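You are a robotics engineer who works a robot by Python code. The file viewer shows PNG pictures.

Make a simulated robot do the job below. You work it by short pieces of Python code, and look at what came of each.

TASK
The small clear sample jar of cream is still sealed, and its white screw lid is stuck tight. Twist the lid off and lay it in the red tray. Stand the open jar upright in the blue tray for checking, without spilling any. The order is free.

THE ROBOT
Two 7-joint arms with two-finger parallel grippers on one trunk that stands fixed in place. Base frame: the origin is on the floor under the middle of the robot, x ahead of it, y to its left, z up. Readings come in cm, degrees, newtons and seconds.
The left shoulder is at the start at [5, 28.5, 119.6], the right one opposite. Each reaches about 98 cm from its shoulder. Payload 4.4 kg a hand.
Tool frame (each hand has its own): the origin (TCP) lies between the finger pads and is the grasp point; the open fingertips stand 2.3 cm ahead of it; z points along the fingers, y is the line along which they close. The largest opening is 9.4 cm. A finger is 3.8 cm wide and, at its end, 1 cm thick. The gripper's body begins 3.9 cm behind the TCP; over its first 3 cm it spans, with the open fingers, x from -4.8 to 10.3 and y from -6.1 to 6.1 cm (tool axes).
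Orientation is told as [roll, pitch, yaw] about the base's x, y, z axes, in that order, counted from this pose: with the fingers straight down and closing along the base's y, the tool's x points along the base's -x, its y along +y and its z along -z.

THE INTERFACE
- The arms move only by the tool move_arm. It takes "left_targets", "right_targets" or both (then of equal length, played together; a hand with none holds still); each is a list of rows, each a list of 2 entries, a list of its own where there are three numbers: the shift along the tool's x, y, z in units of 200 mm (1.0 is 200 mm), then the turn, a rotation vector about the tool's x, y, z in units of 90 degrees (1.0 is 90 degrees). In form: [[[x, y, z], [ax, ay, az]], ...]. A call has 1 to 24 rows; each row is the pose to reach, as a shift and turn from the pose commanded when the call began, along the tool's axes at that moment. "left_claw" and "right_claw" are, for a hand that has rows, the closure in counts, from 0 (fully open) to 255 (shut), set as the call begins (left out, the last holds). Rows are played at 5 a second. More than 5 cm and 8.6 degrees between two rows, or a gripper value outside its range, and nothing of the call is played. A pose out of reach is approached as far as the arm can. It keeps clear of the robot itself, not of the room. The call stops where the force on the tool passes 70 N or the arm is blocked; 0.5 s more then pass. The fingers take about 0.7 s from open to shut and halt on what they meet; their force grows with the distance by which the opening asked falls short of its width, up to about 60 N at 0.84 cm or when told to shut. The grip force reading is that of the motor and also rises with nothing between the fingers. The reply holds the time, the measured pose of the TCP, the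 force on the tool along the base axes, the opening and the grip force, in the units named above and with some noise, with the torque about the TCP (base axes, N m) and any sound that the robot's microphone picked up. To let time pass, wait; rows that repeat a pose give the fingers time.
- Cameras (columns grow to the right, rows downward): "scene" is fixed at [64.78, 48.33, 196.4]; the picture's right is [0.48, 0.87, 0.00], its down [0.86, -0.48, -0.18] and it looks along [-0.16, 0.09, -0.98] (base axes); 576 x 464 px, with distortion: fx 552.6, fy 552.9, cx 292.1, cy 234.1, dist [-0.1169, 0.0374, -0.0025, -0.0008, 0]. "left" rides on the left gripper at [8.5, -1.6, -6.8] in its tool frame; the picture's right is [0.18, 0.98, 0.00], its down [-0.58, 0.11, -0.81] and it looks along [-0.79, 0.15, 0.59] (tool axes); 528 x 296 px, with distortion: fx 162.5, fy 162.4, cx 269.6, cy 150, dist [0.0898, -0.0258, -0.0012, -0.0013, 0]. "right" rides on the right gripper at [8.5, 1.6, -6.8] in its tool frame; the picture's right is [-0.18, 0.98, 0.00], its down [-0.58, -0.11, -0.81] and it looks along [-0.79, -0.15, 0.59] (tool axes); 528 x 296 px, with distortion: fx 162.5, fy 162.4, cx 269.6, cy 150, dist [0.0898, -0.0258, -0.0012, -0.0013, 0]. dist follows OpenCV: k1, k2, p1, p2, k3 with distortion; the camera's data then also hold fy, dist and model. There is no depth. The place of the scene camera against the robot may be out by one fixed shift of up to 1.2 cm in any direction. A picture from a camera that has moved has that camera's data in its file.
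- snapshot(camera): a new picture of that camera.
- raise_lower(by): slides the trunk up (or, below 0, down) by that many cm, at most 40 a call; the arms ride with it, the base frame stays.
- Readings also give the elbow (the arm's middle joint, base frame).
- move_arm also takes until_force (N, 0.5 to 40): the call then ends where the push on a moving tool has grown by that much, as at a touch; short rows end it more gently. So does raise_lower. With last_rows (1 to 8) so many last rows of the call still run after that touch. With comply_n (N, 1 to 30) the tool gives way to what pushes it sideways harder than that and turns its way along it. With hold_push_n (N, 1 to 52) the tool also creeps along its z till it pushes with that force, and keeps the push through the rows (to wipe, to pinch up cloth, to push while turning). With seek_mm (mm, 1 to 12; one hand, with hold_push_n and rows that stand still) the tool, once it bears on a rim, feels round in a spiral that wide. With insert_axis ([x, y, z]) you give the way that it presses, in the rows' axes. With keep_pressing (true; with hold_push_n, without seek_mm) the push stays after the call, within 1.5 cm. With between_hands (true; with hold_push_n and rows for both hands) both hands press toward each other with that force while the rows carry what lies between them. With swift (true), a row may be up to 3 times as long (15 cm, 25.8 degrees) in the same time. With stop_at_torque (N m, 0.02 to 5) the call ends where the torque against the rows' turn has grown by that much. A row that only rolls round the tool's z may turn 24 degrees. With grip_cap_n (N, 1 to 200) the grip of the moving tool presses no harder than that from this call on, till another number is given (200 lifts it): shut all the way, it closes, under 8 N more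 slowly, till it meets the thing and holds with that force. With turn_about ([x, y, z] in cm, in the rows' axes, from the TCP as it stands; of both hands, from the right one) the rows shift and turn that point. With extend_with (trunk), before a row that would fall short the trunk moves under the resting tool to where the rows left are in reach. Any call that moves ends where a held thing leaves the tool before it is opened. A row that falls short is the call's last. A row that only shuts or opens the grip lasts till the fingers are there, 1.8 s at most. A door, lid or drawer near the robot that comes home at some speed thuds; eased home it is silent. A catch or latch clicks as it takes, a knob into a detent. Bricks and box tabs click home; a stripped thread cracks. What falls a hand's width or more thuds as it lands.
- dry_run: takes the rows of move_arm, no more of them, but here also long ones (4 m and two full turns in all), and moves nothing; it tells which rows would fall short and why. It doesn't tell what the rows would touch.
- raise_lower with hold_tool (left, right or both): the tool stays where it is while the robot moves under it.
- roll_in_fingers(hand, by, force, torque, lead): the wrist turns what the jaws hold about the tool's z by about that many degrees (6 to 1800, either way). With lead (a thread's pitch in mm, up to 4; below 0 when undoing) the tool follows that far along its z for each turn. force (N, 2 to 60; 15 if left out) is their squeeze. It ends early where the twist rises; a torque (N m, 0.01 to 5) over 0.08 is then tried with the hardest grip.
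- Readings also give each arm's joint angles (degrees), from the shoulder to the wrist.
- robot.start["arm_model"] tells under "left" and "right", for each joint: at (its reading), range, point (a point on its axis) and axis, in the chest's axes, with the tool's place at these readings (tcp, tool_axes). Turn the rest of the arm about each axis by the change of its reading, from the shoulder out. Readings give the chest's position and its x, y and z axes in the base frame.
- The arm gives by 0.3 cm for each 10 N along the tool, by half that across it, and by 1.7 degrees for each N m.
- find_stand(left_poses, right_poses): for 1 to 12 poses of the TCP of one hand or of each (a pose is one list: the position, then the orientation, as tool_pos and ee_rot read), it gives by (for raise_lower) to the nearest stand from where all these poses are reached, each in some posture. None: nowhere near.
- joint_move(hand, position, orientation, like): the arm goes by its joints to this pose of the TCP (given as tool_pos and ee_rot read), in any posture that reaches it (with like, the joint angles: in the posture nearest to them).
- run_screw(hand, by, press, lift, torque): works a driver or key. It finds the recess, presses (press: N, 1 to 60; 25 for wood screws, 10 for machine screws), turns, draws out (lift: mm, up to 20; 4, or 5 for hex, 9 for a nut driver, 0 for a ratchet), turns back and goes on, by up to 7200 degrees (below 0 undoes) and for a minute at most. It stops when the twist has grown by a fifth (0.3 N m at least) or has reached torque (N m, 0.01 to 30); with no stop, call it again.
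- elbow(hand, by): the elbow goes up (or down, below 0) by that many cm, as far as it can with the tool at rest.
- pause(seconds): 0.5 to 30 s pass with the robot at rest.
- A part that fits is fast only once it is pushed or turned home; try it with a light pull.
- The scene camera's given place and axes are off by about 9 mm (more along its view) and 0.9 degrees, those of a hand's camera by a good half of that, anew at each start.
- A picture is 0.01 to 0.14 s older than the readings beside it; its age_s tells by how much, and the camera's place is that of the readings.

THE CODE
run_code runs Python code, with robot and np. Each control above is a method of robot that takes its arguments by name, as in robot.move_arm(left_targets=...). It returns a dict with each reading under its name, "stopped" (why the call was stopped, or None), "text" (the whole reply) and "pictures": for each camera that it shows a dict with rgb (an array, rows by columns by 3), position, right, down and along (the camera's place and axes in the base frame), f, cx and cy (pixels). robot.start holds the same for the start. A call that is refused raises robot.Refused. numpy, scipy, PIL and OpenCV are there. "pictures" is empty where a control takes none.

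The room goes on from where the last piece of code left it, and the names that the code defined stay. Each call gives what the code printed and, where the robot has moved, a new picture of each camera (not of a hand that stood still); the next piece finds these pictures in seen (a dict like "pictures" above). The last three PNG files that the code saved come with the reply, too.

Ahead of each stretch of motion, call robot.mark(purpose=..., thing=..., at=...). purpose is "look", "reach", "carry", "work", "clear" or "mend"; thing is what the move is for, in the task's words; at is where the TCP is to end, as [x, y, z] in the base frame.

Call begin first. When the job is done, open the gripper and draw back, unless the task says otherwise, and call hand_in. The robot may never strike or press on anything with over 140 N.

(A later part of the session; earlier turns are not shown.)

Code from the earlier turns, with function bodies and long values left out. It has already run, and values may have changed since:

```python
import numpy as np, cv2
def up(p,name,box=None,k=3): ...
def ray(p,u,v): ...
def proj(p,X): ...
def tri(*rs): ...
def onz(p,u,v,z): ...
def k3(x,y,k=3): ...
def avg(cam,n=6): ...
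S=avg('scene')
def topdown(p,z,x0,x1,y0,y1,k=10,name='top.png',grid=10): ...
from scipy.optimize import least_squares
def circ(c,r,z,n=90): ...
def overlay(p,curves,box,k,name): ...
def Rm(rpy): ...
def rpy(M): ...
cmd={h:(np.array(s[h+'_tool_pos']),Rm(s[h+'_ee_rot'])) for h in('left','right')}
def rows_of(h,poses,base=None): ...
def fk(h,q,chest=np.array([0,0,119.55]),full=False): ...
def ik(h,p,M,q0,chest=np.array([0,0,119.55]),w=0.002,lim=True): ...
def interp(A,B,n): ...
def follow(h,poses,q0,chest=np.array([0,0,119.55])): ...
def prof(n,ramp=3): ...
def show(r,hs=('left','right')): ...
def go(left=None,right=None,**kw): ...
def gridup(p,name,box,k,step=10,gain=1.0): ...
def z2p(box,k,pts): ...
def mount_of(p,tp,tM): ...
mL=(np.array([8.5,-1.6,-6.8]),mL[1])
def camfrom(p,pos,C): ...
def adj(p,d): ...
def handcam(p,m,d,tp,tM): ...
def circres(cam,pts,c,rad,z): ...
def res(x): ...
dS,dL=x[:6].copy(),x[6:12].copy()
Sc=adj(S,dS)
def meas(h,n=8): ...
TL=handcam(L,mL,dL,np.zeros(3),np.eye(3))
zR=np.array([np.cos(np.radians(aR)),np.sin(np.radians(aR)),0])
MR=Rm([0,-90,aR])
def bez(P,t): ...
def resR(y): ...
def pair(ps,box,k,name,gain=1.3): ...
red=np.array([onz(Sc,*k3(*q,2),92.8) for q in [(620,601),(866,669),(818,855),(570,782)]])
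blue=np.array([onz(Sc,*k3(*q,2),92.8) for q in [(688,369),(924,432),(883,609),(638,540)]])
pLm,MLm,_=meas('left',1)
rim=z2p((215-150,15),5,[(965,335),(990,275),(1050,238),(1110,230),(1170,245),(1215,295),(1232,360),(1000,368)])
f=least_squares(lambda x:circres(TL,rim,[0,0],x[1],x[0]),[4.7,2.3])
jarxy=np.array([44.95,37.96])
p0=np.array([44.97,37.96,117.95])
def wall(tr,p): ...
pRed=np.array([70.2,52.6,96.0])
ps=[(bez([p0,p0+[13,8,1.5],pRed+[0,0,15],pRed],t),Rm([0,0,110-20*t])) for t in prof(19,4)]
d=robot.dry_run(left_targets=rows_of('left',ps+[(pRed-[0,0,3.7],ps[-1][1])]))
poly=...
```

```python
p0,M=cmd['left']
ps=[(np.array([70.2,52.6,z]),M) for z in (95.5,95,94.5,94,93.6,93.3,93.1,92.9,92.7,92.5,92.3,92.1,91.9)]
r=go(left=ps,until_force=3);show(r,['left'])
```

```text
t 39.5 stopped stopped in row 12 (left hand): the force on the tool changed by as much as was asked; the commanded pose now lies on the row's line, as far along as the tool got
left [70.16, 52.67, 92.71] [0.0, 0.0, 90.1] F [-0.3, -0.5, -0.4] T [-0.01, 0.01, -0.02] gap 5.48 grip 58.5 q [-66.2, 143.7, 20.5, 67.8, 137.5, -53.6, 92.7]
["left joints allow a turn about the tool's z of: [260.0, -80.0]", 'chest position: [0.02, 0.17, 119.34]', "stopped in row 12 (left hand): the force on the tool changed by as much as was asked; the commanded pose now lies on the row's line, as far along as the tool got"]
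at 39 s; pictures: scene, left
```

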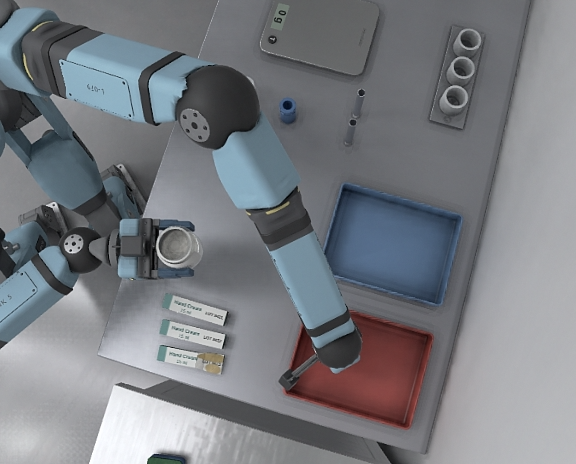

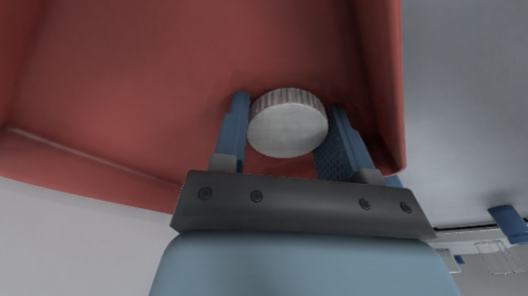

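```python
M=Rm([0,0,90]);p0=np.array([70.18,52.64,92.7]);cmd['left']=(p0,M)
robot.mark(purpose='clear',thing='white screw lid',at=[70.18,52.64,98.5])
r=go(left=[(p0,M)]*3+[(p0+[0,0,z],M) for z in (.3,1.2,2.8,4.6,5.8)],left_claw=72);show(r,['left'])
Lf=avg('left',2);up(Lf,'a.png',k=2)
p0=cmd['left'][0];pH=np.array([*jarxy,118.0])
ps=[(bez([p0,p0+[0,0,13],pH+[9,5,3],pH],t),Rm([0,0,90-28*t])) for t in prof(17,3)]
d=robot.dry_run(left_targets=rows_of('left',ps+[(np.array([*jarxy,111.6]),ps[-1][1])]));print(d['text'])
print(np.array([p for p,_ in ps]))
if r['left_finger_gap']>6.3 and not r['stopped']:
    robot.mark(purpose='reach',thing='open sample jar',at=[*jarxy.tolist(),111.6])
    r=go(left=ps,left_claw=0);show(r)
    Lg=avg('left',4);pm,Mm,_=meas('left',1);Cg=handcam(Lg,mL,dL,pm,Mm)
    overlay(Cg,[circ(jarxy,2.55,113.3),circ(jarxy,3.22,110.8),circ(jarxy,3.22,108.8)],(190,0,400,170),6,'b.png')
```

```text
t 41.8 stopped None
left [70.09, 52.56, 98.56] [0.0, 0.0, 90.1] F [0.6, 0.3, -0.4] T [0.0, -0.01, 0.04] gap 6.76 grip 0.0 q [-61.8, 139.9, 26.2, 69.7, 130.6, -60.6, 96.2]
["left joints allow a turn about the tool's z of: [270.0, -80.0]", 'chest position: [0.03, 0.11, 119.3]']
every row is in reach
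[[ 70.16  52.63  99.19]
 [ 70.04  52.56 100.56]
 [ 69.65  52.32 102.55]
 [ 68.76  51.8  105.08]
 [ 67.5   51.05 107.45]
 [ 65.93  50.12 109.65]
 [ 64.09  49.03 111.66]
 [ 62.03  47.82 113.44]
 [ 59.81  46.51 115.  ]
 [ 57.48  45.15 116.29]
 [ 55.09  43.76 117.32]
 [ 52.69  42.36 118.05]
 [ 50.33  41.   118.46]
 [ 48.06  39.71 118.54]
 [ 46.46  38.8  118.38]
 [ 45.44  38.23 118.15]
 [ 44.95  37.96 118.  ]]
t 45.5 stopped None
left [44.84, 38.0, 117.89] [-0.1, 0.2, 62.1] F [-0.2, 0.2, 0.5] T [0.0, -0.02, 0.04] gap 9.34 grip 0.1 q [-15.7, 127.5, 22.3, 121.5, 122.9, -74.1, 101.4]
right [44.78, 37.52, 106.88] [-62.0, -89.8, 123.9] F [0.4, -0.6, 0.5] T [-0.04, 0.01, 0.0] gap 6.41 grip 58.8 q [78.6, -14.7, -98.1, 87.2, -17.1, -41.6, 98.3]
["left joints allow a turn about the tool's z of: [280.0, -80.0]", 'chest position: [0.01, 0.12, 119.31]']
at 46 s; pictures: scene, right, left, a.png, b.png
```

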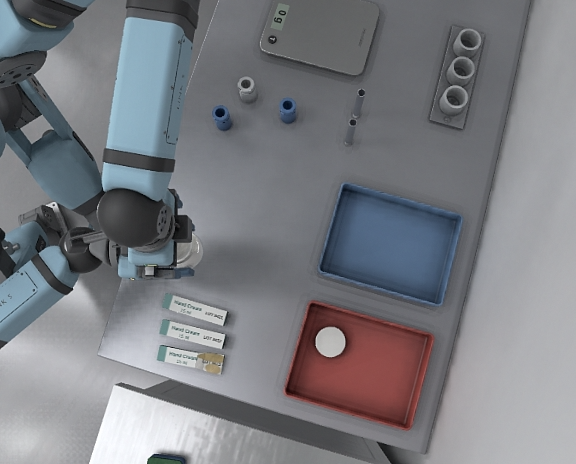

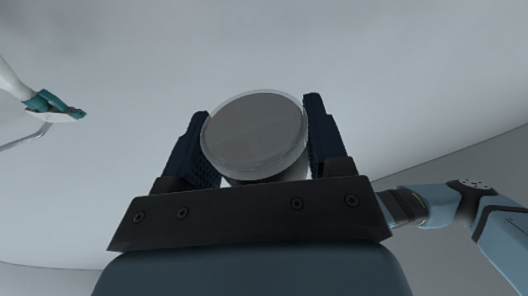

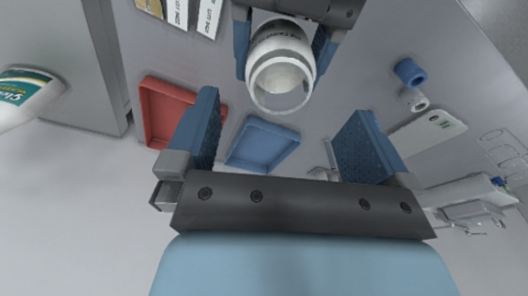

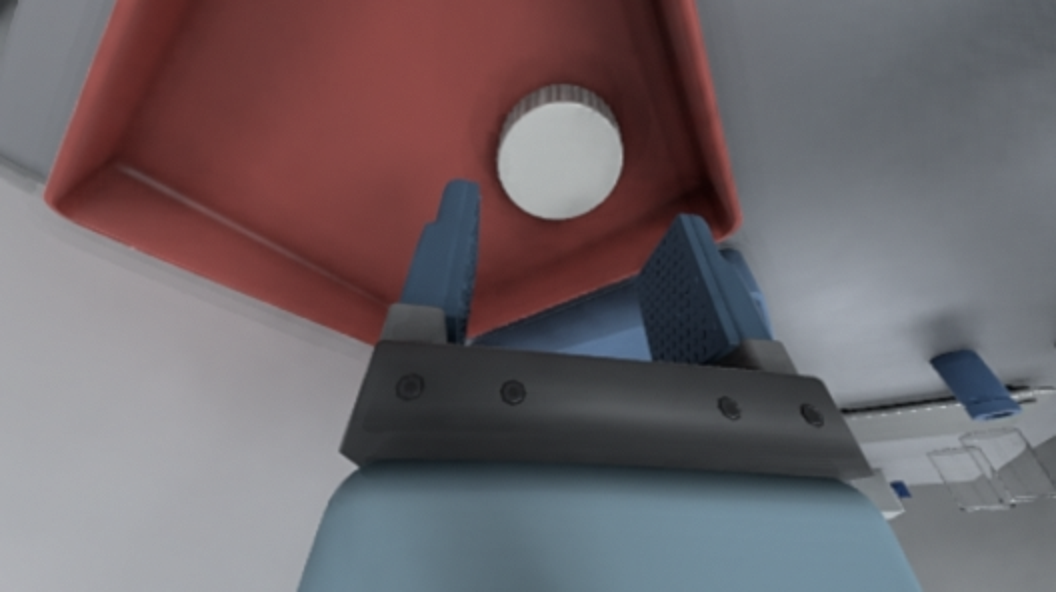

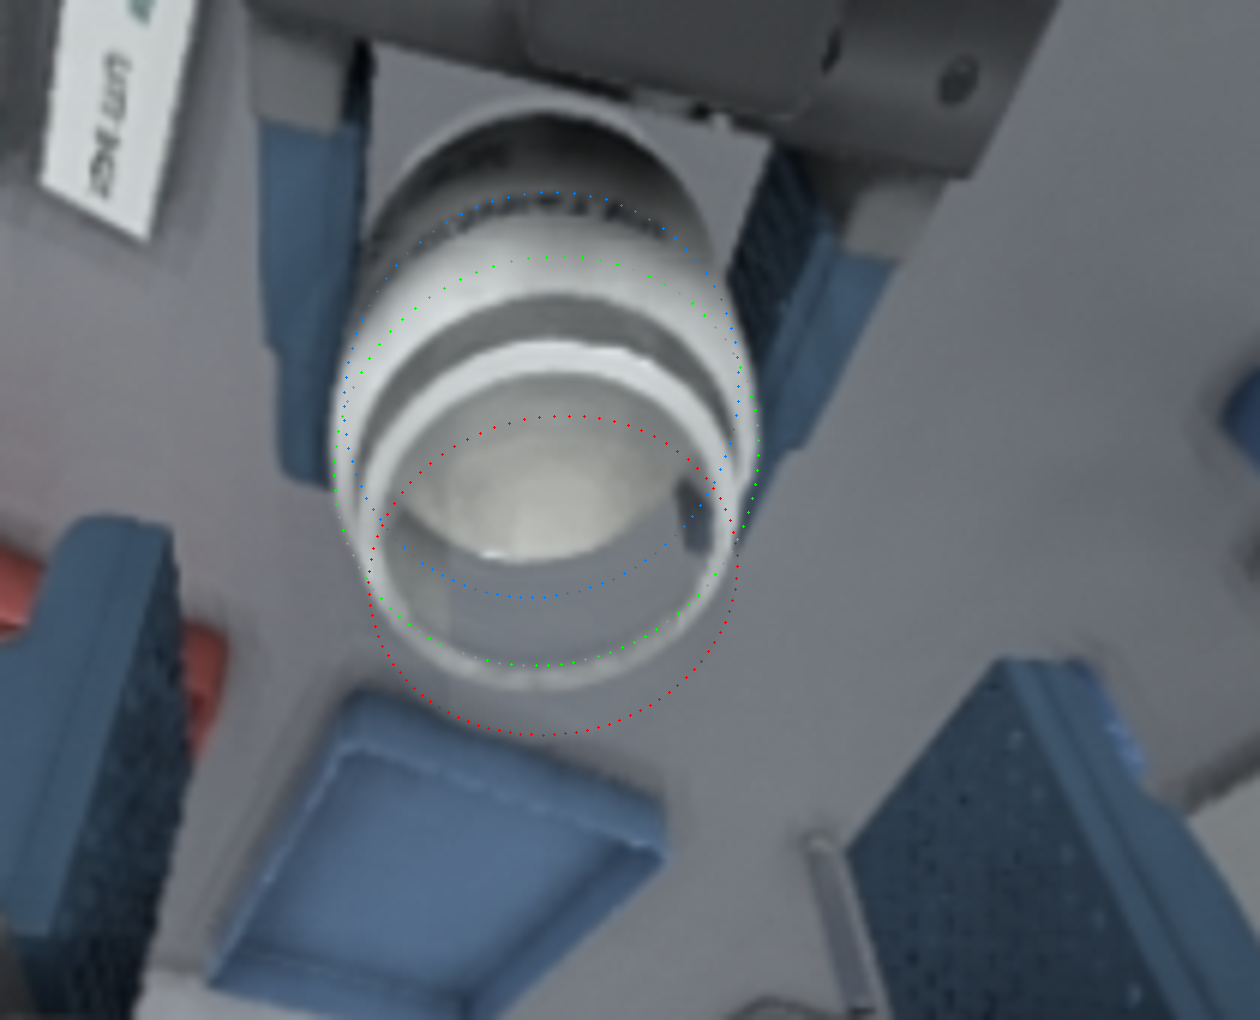

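```python
rimi=z2p((190,0),6,[(555,372),(620,385),(680,430),(713,500),(705,570),(660,630),(600,665),(530,672),(450,648),(395,590),(383,530),(410,452),(475,392)])
f=least_squares(lambda x:np.r_[circres(Cg,rimi,x[:2],x[3],x[2]),(x[:2]-jarxy)/.1],[*jarxy,112.5,2.3]);print('rim inner',f.x,f.fun.round(1))
lt=z2p((190,0),6,[(555,293),(620,305),(690,355),(735,430),(480,310),(410,360),(365,430)])
g=least_squares(lambda x:circres(Cg,lt,f.x[:2],x[1],x[0]),[111,3.1]);print('label top',g.x,g.fun.round(1))
pRm,MRm,_=meas('right',1)
def fingerbox(p,M,gap):
    out=[]
    for sg in(-1,1):
        out.append(poly(np.array([p+M@np.array(v) for v in[(-1.85,sg*gap/2,2.3),(-1.85,sg*(gap/2+1),2.3),(-1.85,sg*(gap/2+1),-3),(-1.85,sg*gap/2,-3)]]),15))
    return out
overlay(Cg,[circ(f.x[:2],f.x[3],f.x[2]),circ(f.x[:2],3.22,110.8)]+fingerbox(pRm,MRm,6.41),(190,0,400,170),6,'b.png');print(pm,pRm)
```

```text
rim inner [ 44.94  37.96 112.01   2.41] [ 0.1 -0.1 -0.4 -0.   0.4  0.2  0.2 -0.5 -0.3  0.2  0.2 -0.1  0.2 -0.1
  0. ]
label top [111.02   2.88] [ 0.3  0.  -0.5  0.2  0.1 -0.2  0.1]
[ 44.83  38.02 118.  ] [ 44.89  37.44 106.77]
at 46 s; pictures: b.png
```

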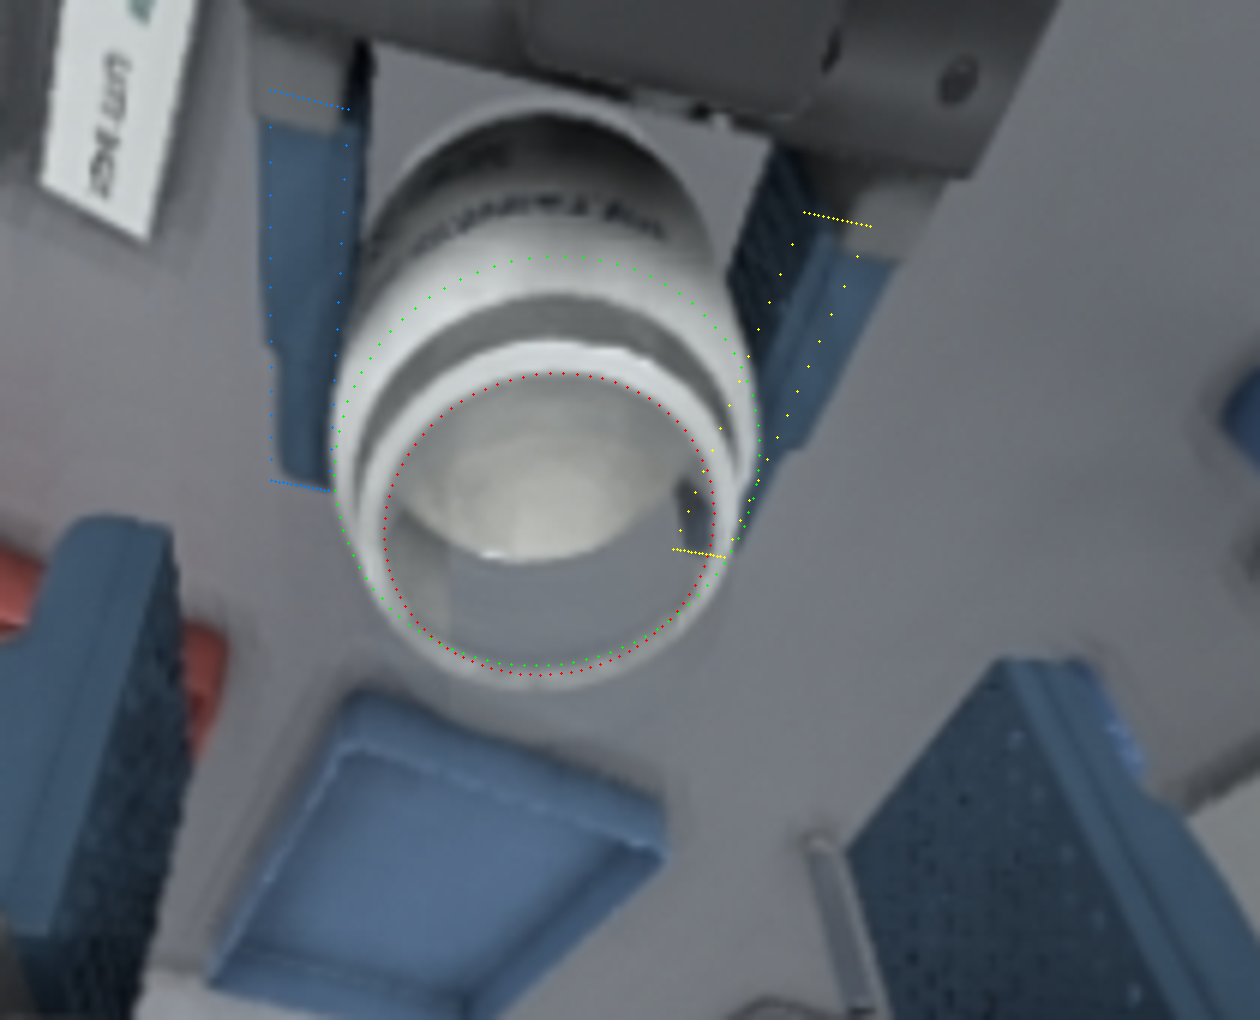

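```python
p0=np.array([44.86,38.0,117.95]);M=cmd['left'][1];cmd['left']=(p0,M)
p1=np.array([44.93,37.97,111.45])
r=go(left=[(p0+(p1-p0)*t,M) for t in prof(8,3)]);show(r)
Lh=avg('left',2)
if not r['stopped'] and np.linalg.norm(r['left_wrist_force'])<4:
    r=go(left=[cmd['left']]*7,left_claw=255,grip_cap_n=30);show(r)
    Li=avg('left',3);pair([Lh,Li],(190,20,400,200),4,'a.png')
```

```text
t 47.5 stopped None
left [45.03, 38.05, 111.51] [0.0, 0.2, 62.1] F [0.7, 0.8, 0.4] T [-0.03, -0.01, -0.03] gap 9.34 grip 0.0 q [-21.6, 127.3, 19.5, 124.1, 116.8, -66.5, 104.0]
right [44.8, 37.5, 106.88] [-64.4, -89.8, 126.2] F [0.1, 0.3, 0.2] T [-0.03, -0.02, 0.03] gap 6.41 grip 59.3 q [78.6, -14.7, -98.1, 87.2, -17.1, -41.6, 98.3]
["left joints allow a turn about the tool's z of: [280.0, -80.0]", 'chest position: [0.04, 0.09, 119.3]']
t 50.4 stopped None
left [45.04, 38.06, 111.47] [0.0, 0.2, 62.0] F [-1.1, -0.8, -0.1] T [0.01, -0.06, 0.01] gap 6.36 grip 29.1 q [-21.6, 127.3, 19.6, 124.0, 116.9, -66.6, 103.9]
right [44.8, 37.5, 106.88] [-55.9, -89.9, 117.8] F [1.1, 0.2, 0.3] T [-0.02, 0.04, -0.04] gap 6.4 grip 58.9 q [78.6, -14.7, -98.1, 87.2, -17.1, -41.6, 98.3]
["left joints allow a turn about the tool's z of: [280.0, -80.0]", 'chest position: [0.03, 0.09, 119.31]']
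at 50 s; pictures: scene, right, left, a.png
```

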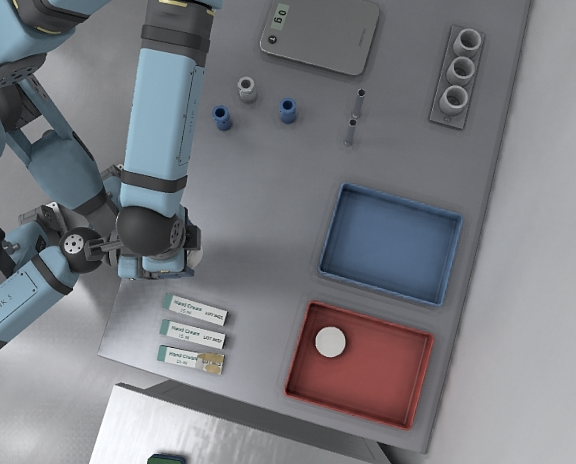

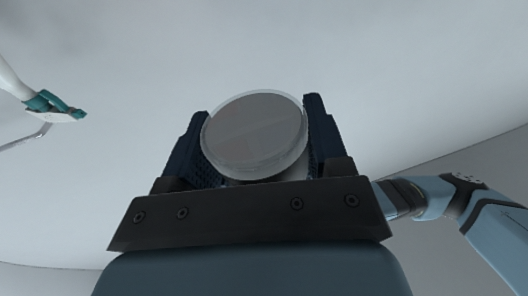

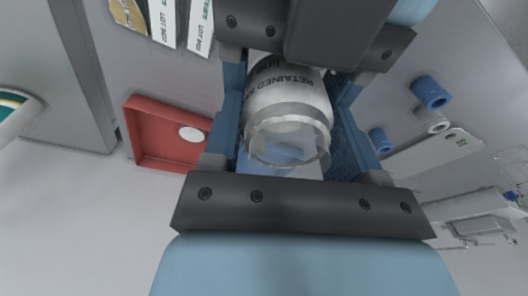

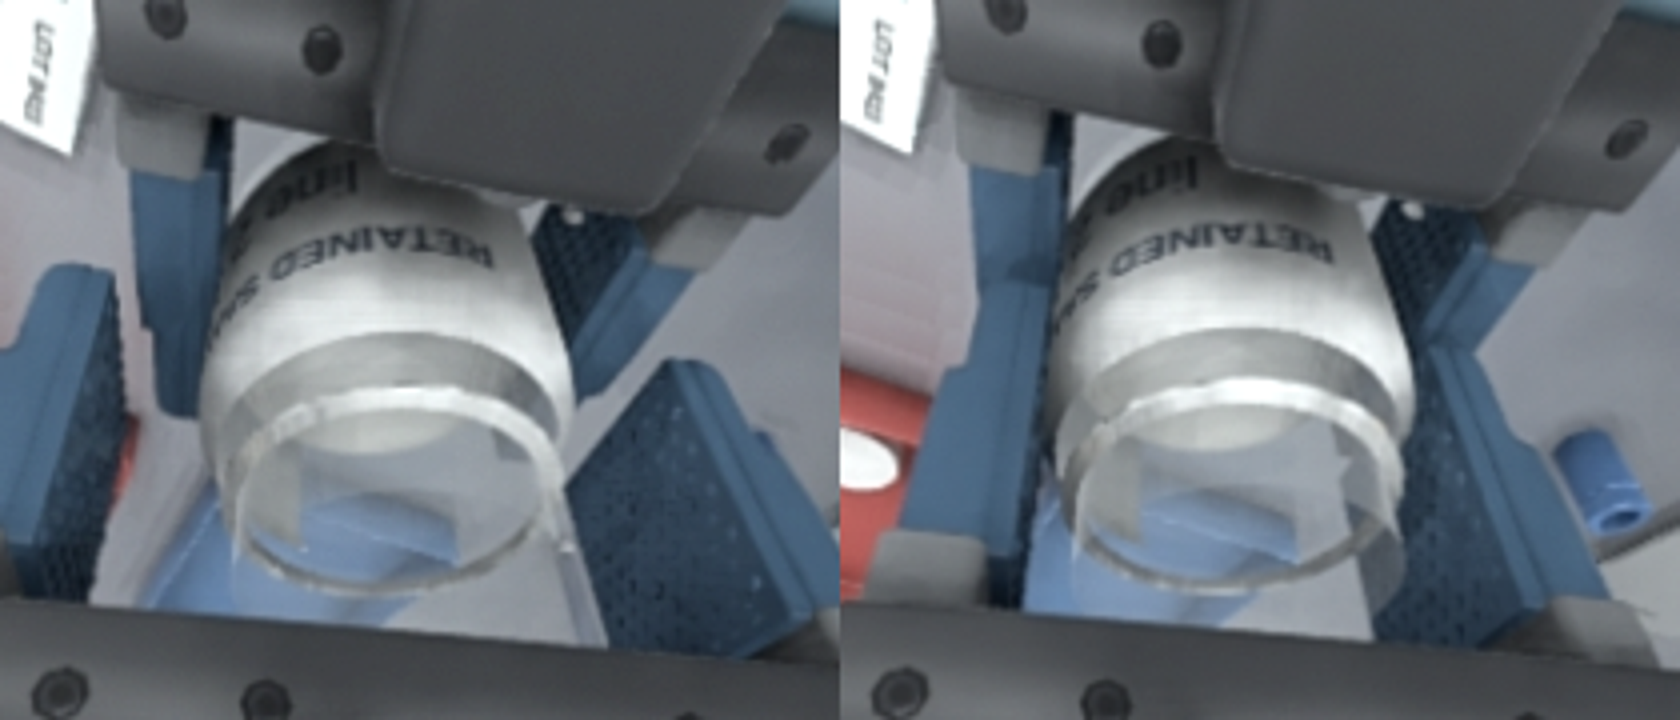

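```python
p0=cmd['right'][0];p1=p0-12*zR
robot.mark(purpose='clear',thing='open sample jar (right hand)',at=p1.tolist())
r=go(right=[(p0,MR)]*4+[(p0+(p1-p0)*t,MR) for t in prof(9,3)],right_claw=0);show(r)
Lj=avg('left',2);pair([Li,Lj],(190,20,400,200),4,'a.png')
p0,M=cmd['left'];pB=np.array([59.0,70.5,98.3])
ps=[(bez([p0,p0+[6,14,0],pB+[0,0,11],pB],t),M) for t in prof(24,7)]
d=robot.dry_run(left_targets=rows_of('left',ps[1:]+[(pB-[0,0,2.5],M)]));print(d['text']);print(np.array([p for p,_ in ps]))
```

```text
t 53.9 stopped None
left [45.05, 38.06, 111.42] [0.0, 0.3, 62.0] F [-0.6, -0.2, -0.6] T [0.05, 0.03, -0.01] gap 6.36 grip 28.9 q [-21.9, 127.3, 19.5, 124.1, 116.6, -66.2, 104.0]
right [39.17, 26.95, 106.79] [-48.3, -89.9, 110.2] F [0.5, -1.0, -0.4] T [-0.04, 0.03, 0.0] gap 9.4 grip 0.1 q [78.4, -2.8, -100.1, 109.5, -17.9, -52.3, 96.1]
["right joints allow a turn about the tool's z of: [130.0, -110.0]", 'chest position: [-0.04, -0.06, 119.59]']
every row is in reach
[[ 45.06  38.28 111.45]
 [ 45.33  38.9  111.45]
 [ 45.74  39.85 111.44]
 [ 46.28  41.12 111.41]
 [ 46.98  42.74 111.36]
 [ 47.82  44.69 111.27]
 [ 48.81  46.99 111.12]
 [ 49.94  49.61 110.87]
 [ 51.06  52.2  110.55]
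 [ 52.15  54.73 110.13]
 [ 53.21  57.16 109.62]
 [ 54.22  59.48 109.  ]
 [ 55.16  61.66 108.27]
 [ 56.03  63.66 107.41]
 [ 56.81  65.46 106.42]
 [ 57.49  67.03 105.3 ]
 [ 58.06  68.34 104.03]
 [ 58.46  69.26 102.79]
 [ 58.72  69.85 101.63]
 [ 58.87  70.21 100.59]
 [ 58.95  70.39  99.7 ]
 [ 58.99  70.47  99.02]
 [ 59.    70.5   98.54]
 [ 59.    70.5   98.3 ]]
at 54 s; pictures: scene, right, a.png
```

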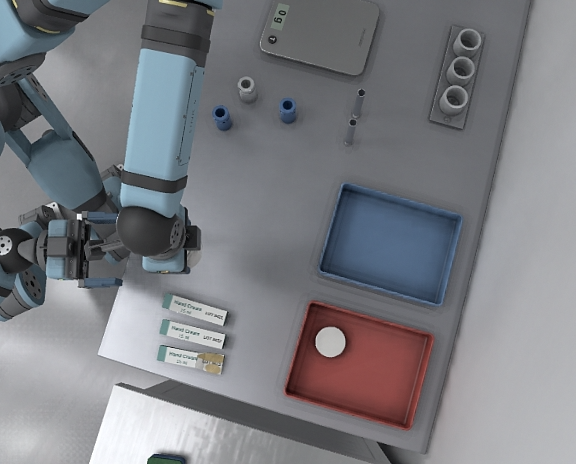

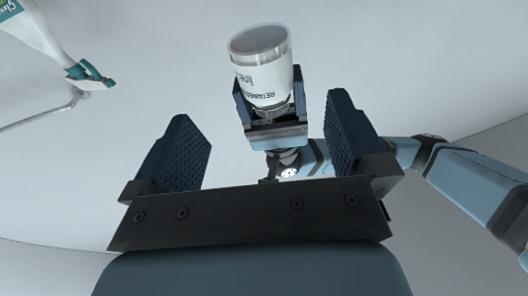

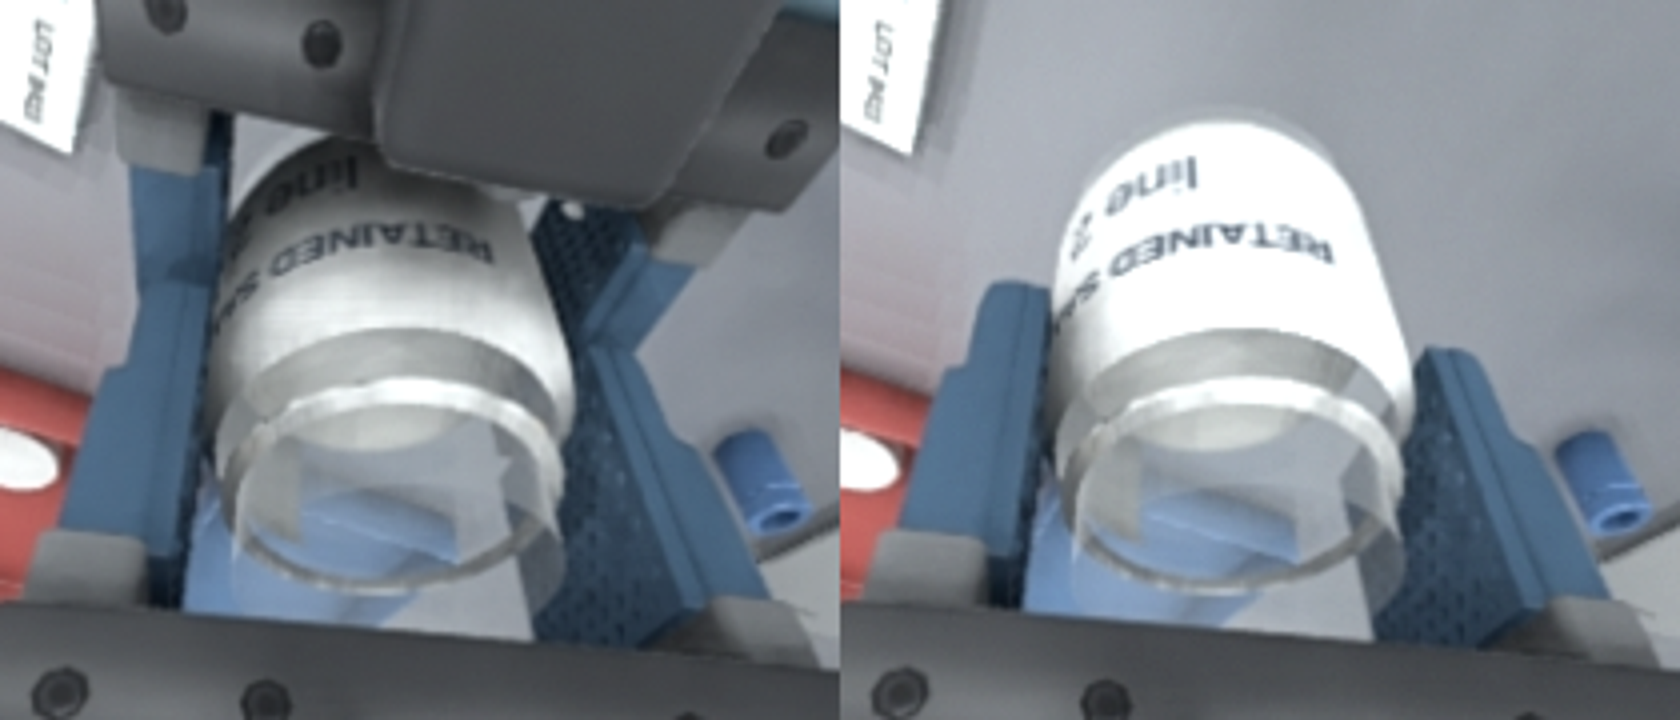

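```python
robot.mark(purpose='carry',thing='open sample jar, to the blue tray',at=[59,70.5,96.8])
r=go(left=ps);show(r,['left'])
Lk=avg('left',2)
if not r['stopped']:
    r=go(left=[(np.array([59,70.5,z]),M) for z in (98.0,97.7,97.45,97.25,97.1,96.95,96.8,96.65,96.5,96.35,96.2,96.05,95.9)],until_force=3);show(r,['left'])
    Ll=avg('left',2);pair([Lk,Ll],(190,20,400,200),4,'a.png',1.2)
```

```text
t 59.0 stopped None
left [59.02, 70.48, 98.14] [0.0, 0.0, 61.9] F [0.1, 1.1, 0.3] T [0.0, -0.02, 0.0] gap 6.36 grip 28.6 q [-52.7, 119.4, 21.0, 72.3, 120.1, -64.2, 55.8]
["left joints allow a turn about the tool's z of: [230.0, -130.0]", 'chest position: [-0.04, -0.04, 119.59]']
t 60.9 stopped stopped in row 7 (left hand): the force on the tool changed by as much as was asked; the commanded pose now lies on the row's line, as far along as the tool got
left [59.18, 70.57, 97.17] [0.0, 0.0, 62.0] F [0.0, -0.1, 0.6] T [0.01, 0.02, 0.01] gap 6.36 grip 28.2 q [-54.1, 119.5, 21.4, 71.9, 120.3, -63.2, 55.7]
["left joints allow a turn about the tool's z of: [230.0, -130.0]", 'chest position: [-0.06, -0.06, 119.59]', "stopped in row 7 (left hand): the force on the tool changed by as much as was asked; the commanded pose now lies on the row's line, as far along as the tool got"]
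at 61 s; pictures: scene, right, left, a.png
```

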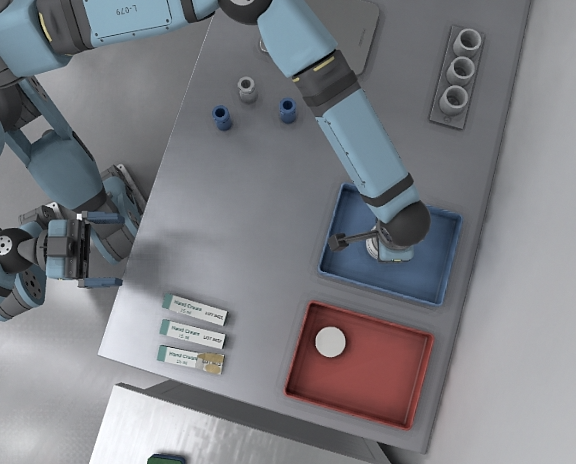

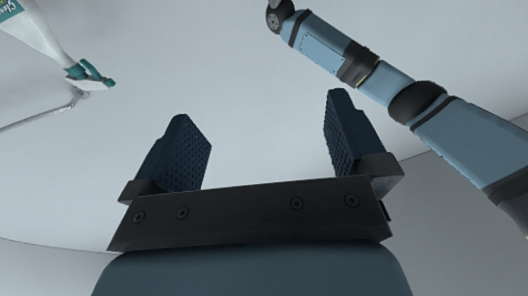

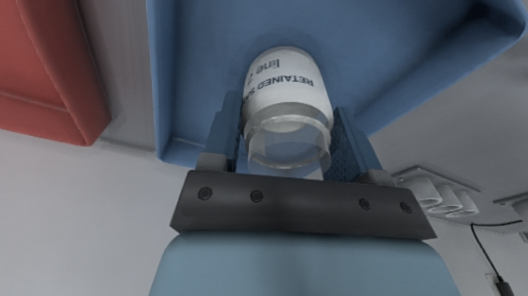

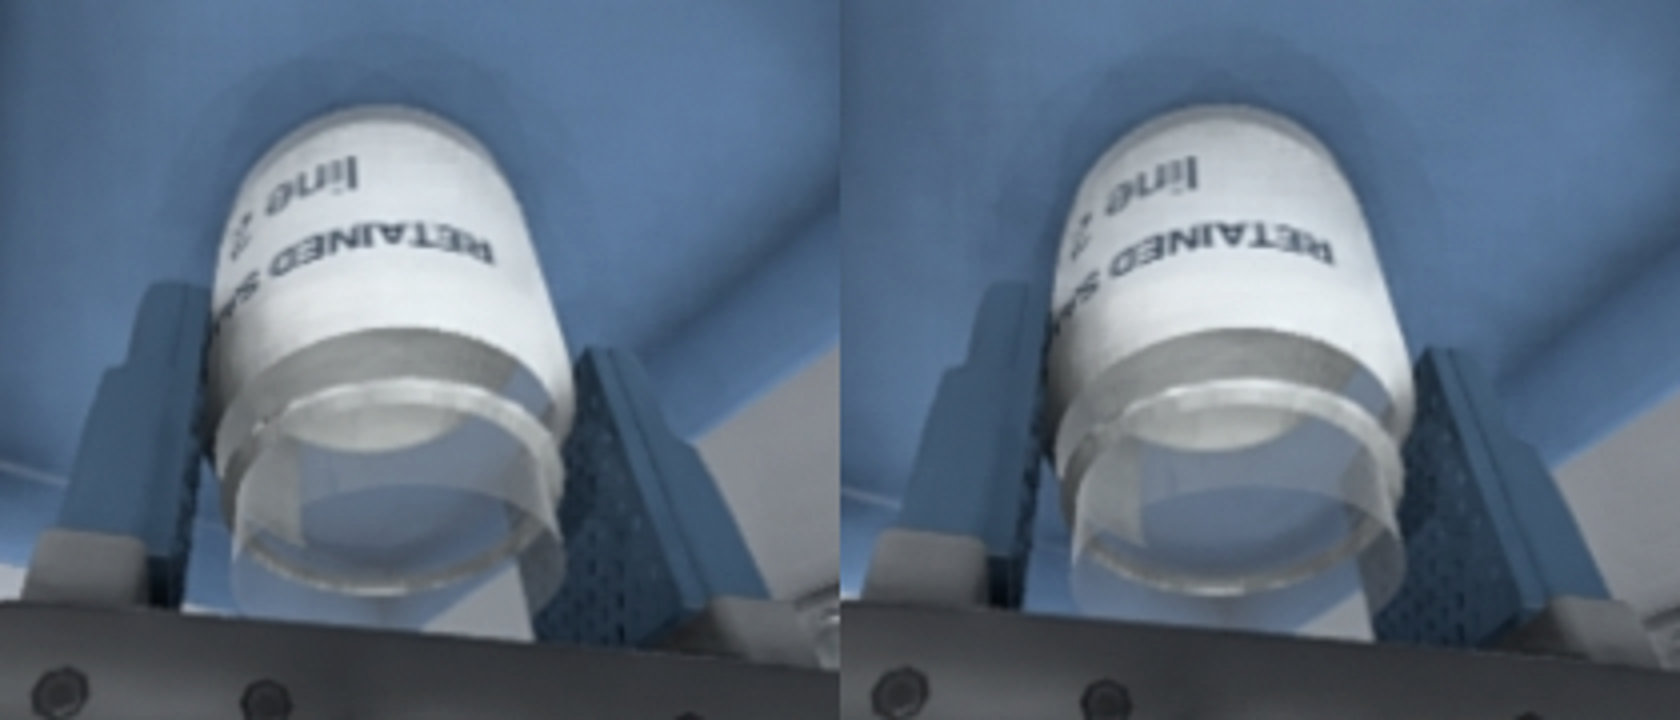

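```python
p0=cmd['left'][0].copy();cmd['left']=(p0,M)
pE=np.array([46,56,116.])
ps=[(p0,M)]*5+[(p0+[0,0,z],M) for z in (.4,1.3,2.8,4.6,6.6)]
q0=p0+[0,0,6.6]
ps+=[(bez([q0,q0+[0,0,9],pE],t),M) for t in (.12,.24,.36,.48,.59,.7,.8,.88,.94,.98,1)]
robot.mark(purpose='clear',thing='open sample jar',at=pE.tolist())
r=go(left=ps,left_claw=0);show(r)
Sf=avg('scene',4);Lz=avg('left',3);pm,Mm,_=meas('left',1);Cz=handcam(Lz,mL,dL,pm,Mm)
up(Sf,'a.png',(270,170,480,440),k=4)
overlay(Cz,[circ([59.1,70.55],3.2,90.55),circ([59.1,70.55],2.55,97.6)],(220,50,380,190),6,'b.png')
up(np.concatenate([S['rgb'],Sf['rgb']],1),'c.png',k=1)
```

```text
t 65.7 stopped None
left [45.84, 55.88, 116.22] [0.0, -0.2, 62.0] F [1.1, 0.1, 0.3] T [-0.02, 0.01, 0.0] gap 9.37 grip 0.0 q [-3.0, 110.2, 6.3, 109.2, 109.9, -86.2, 82.2]
right [39.14, 26.95, 106.79] [-59.3, -89.9, 121.4] F [0.4, -0.4, 0.0] T [-0.01, -0.02, 0.01] gap 9.4 grip 0.0 q [78.2, -2.8, -100.2, 109.5, -18.1, -52.2, 96.1]
["left joints allow a turn about the tool's z of: [250.0, -110.0]", 'chest position: [-0.09, 0.03, 119.59]']
at 66 s; pictures: scene, right, left, a.png, b.png, c.png
```

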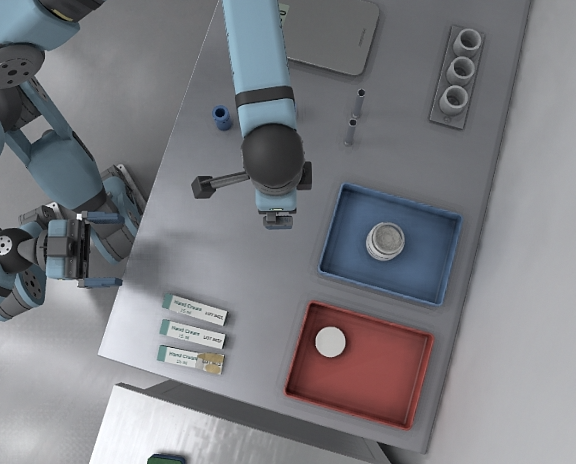

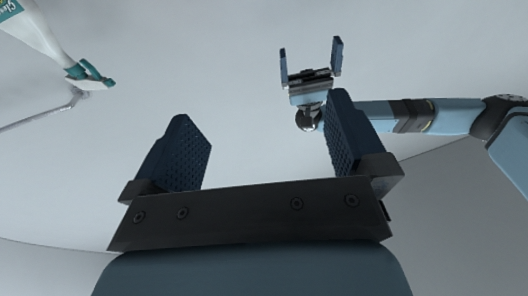

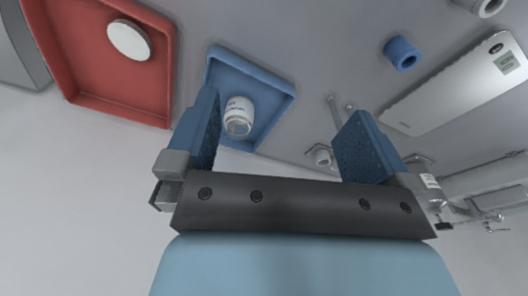

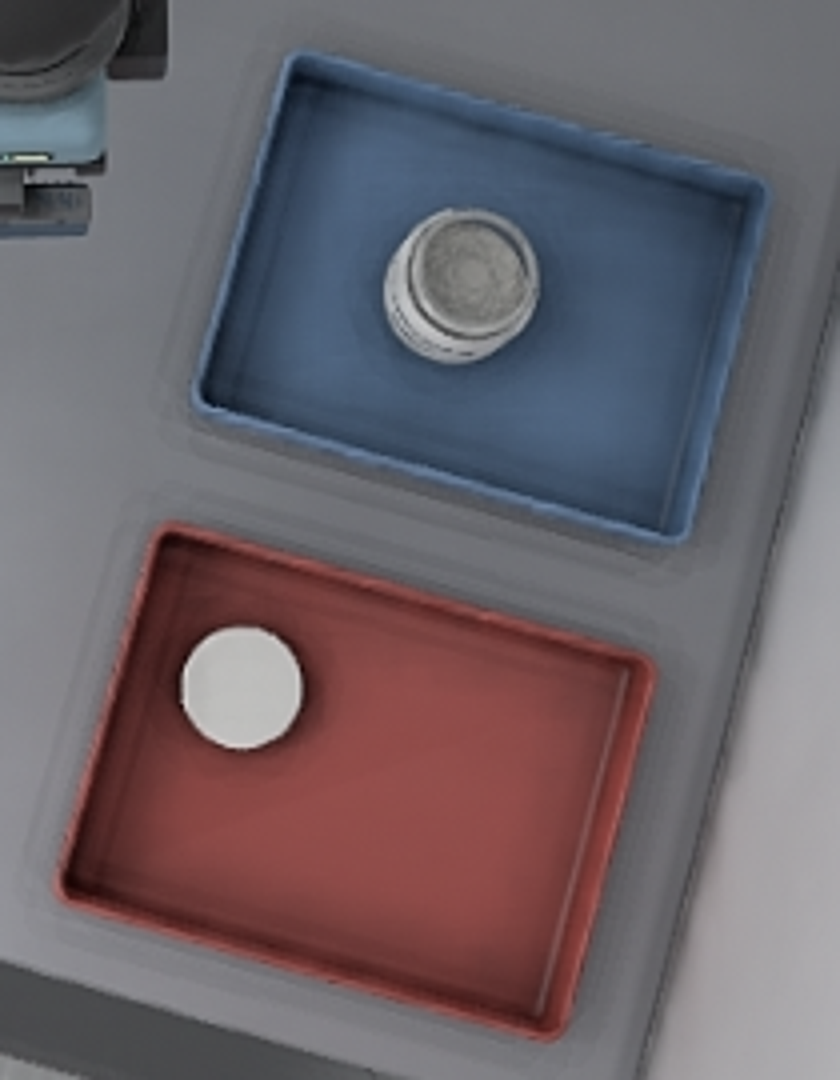

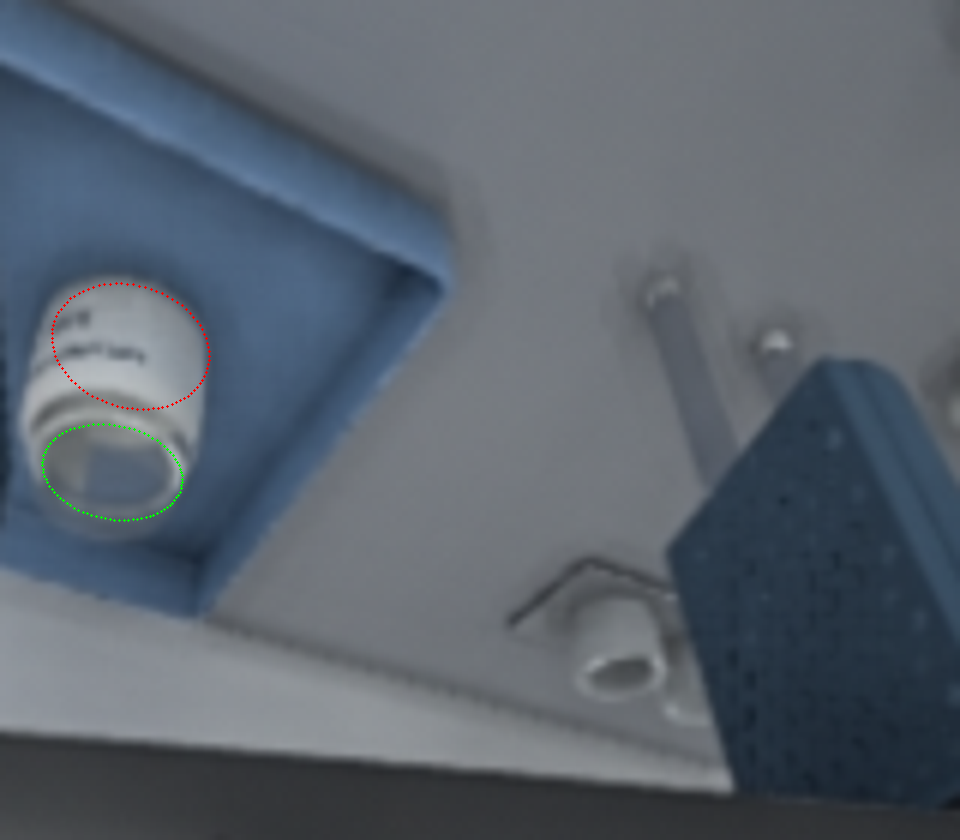

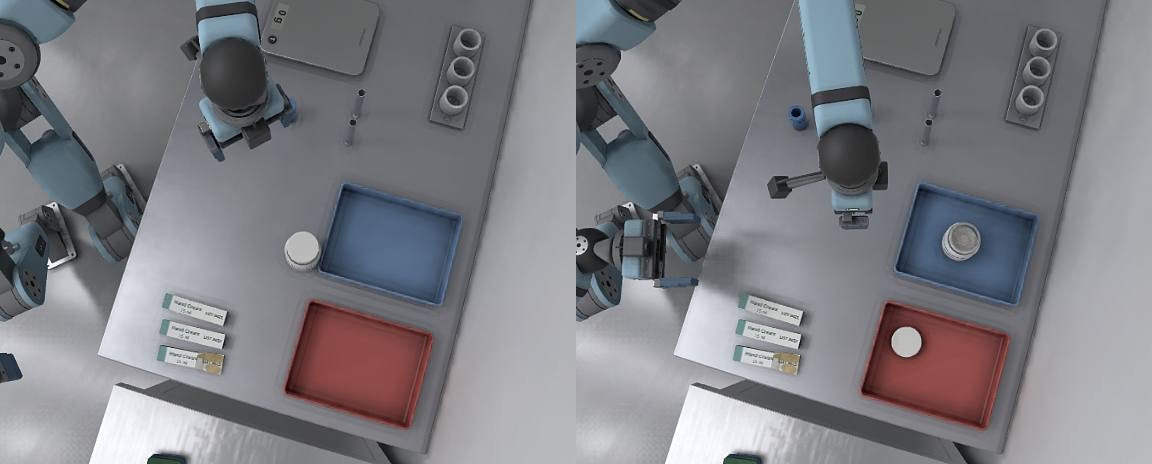

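Request:
hand_in()

```text
Handed in.
```

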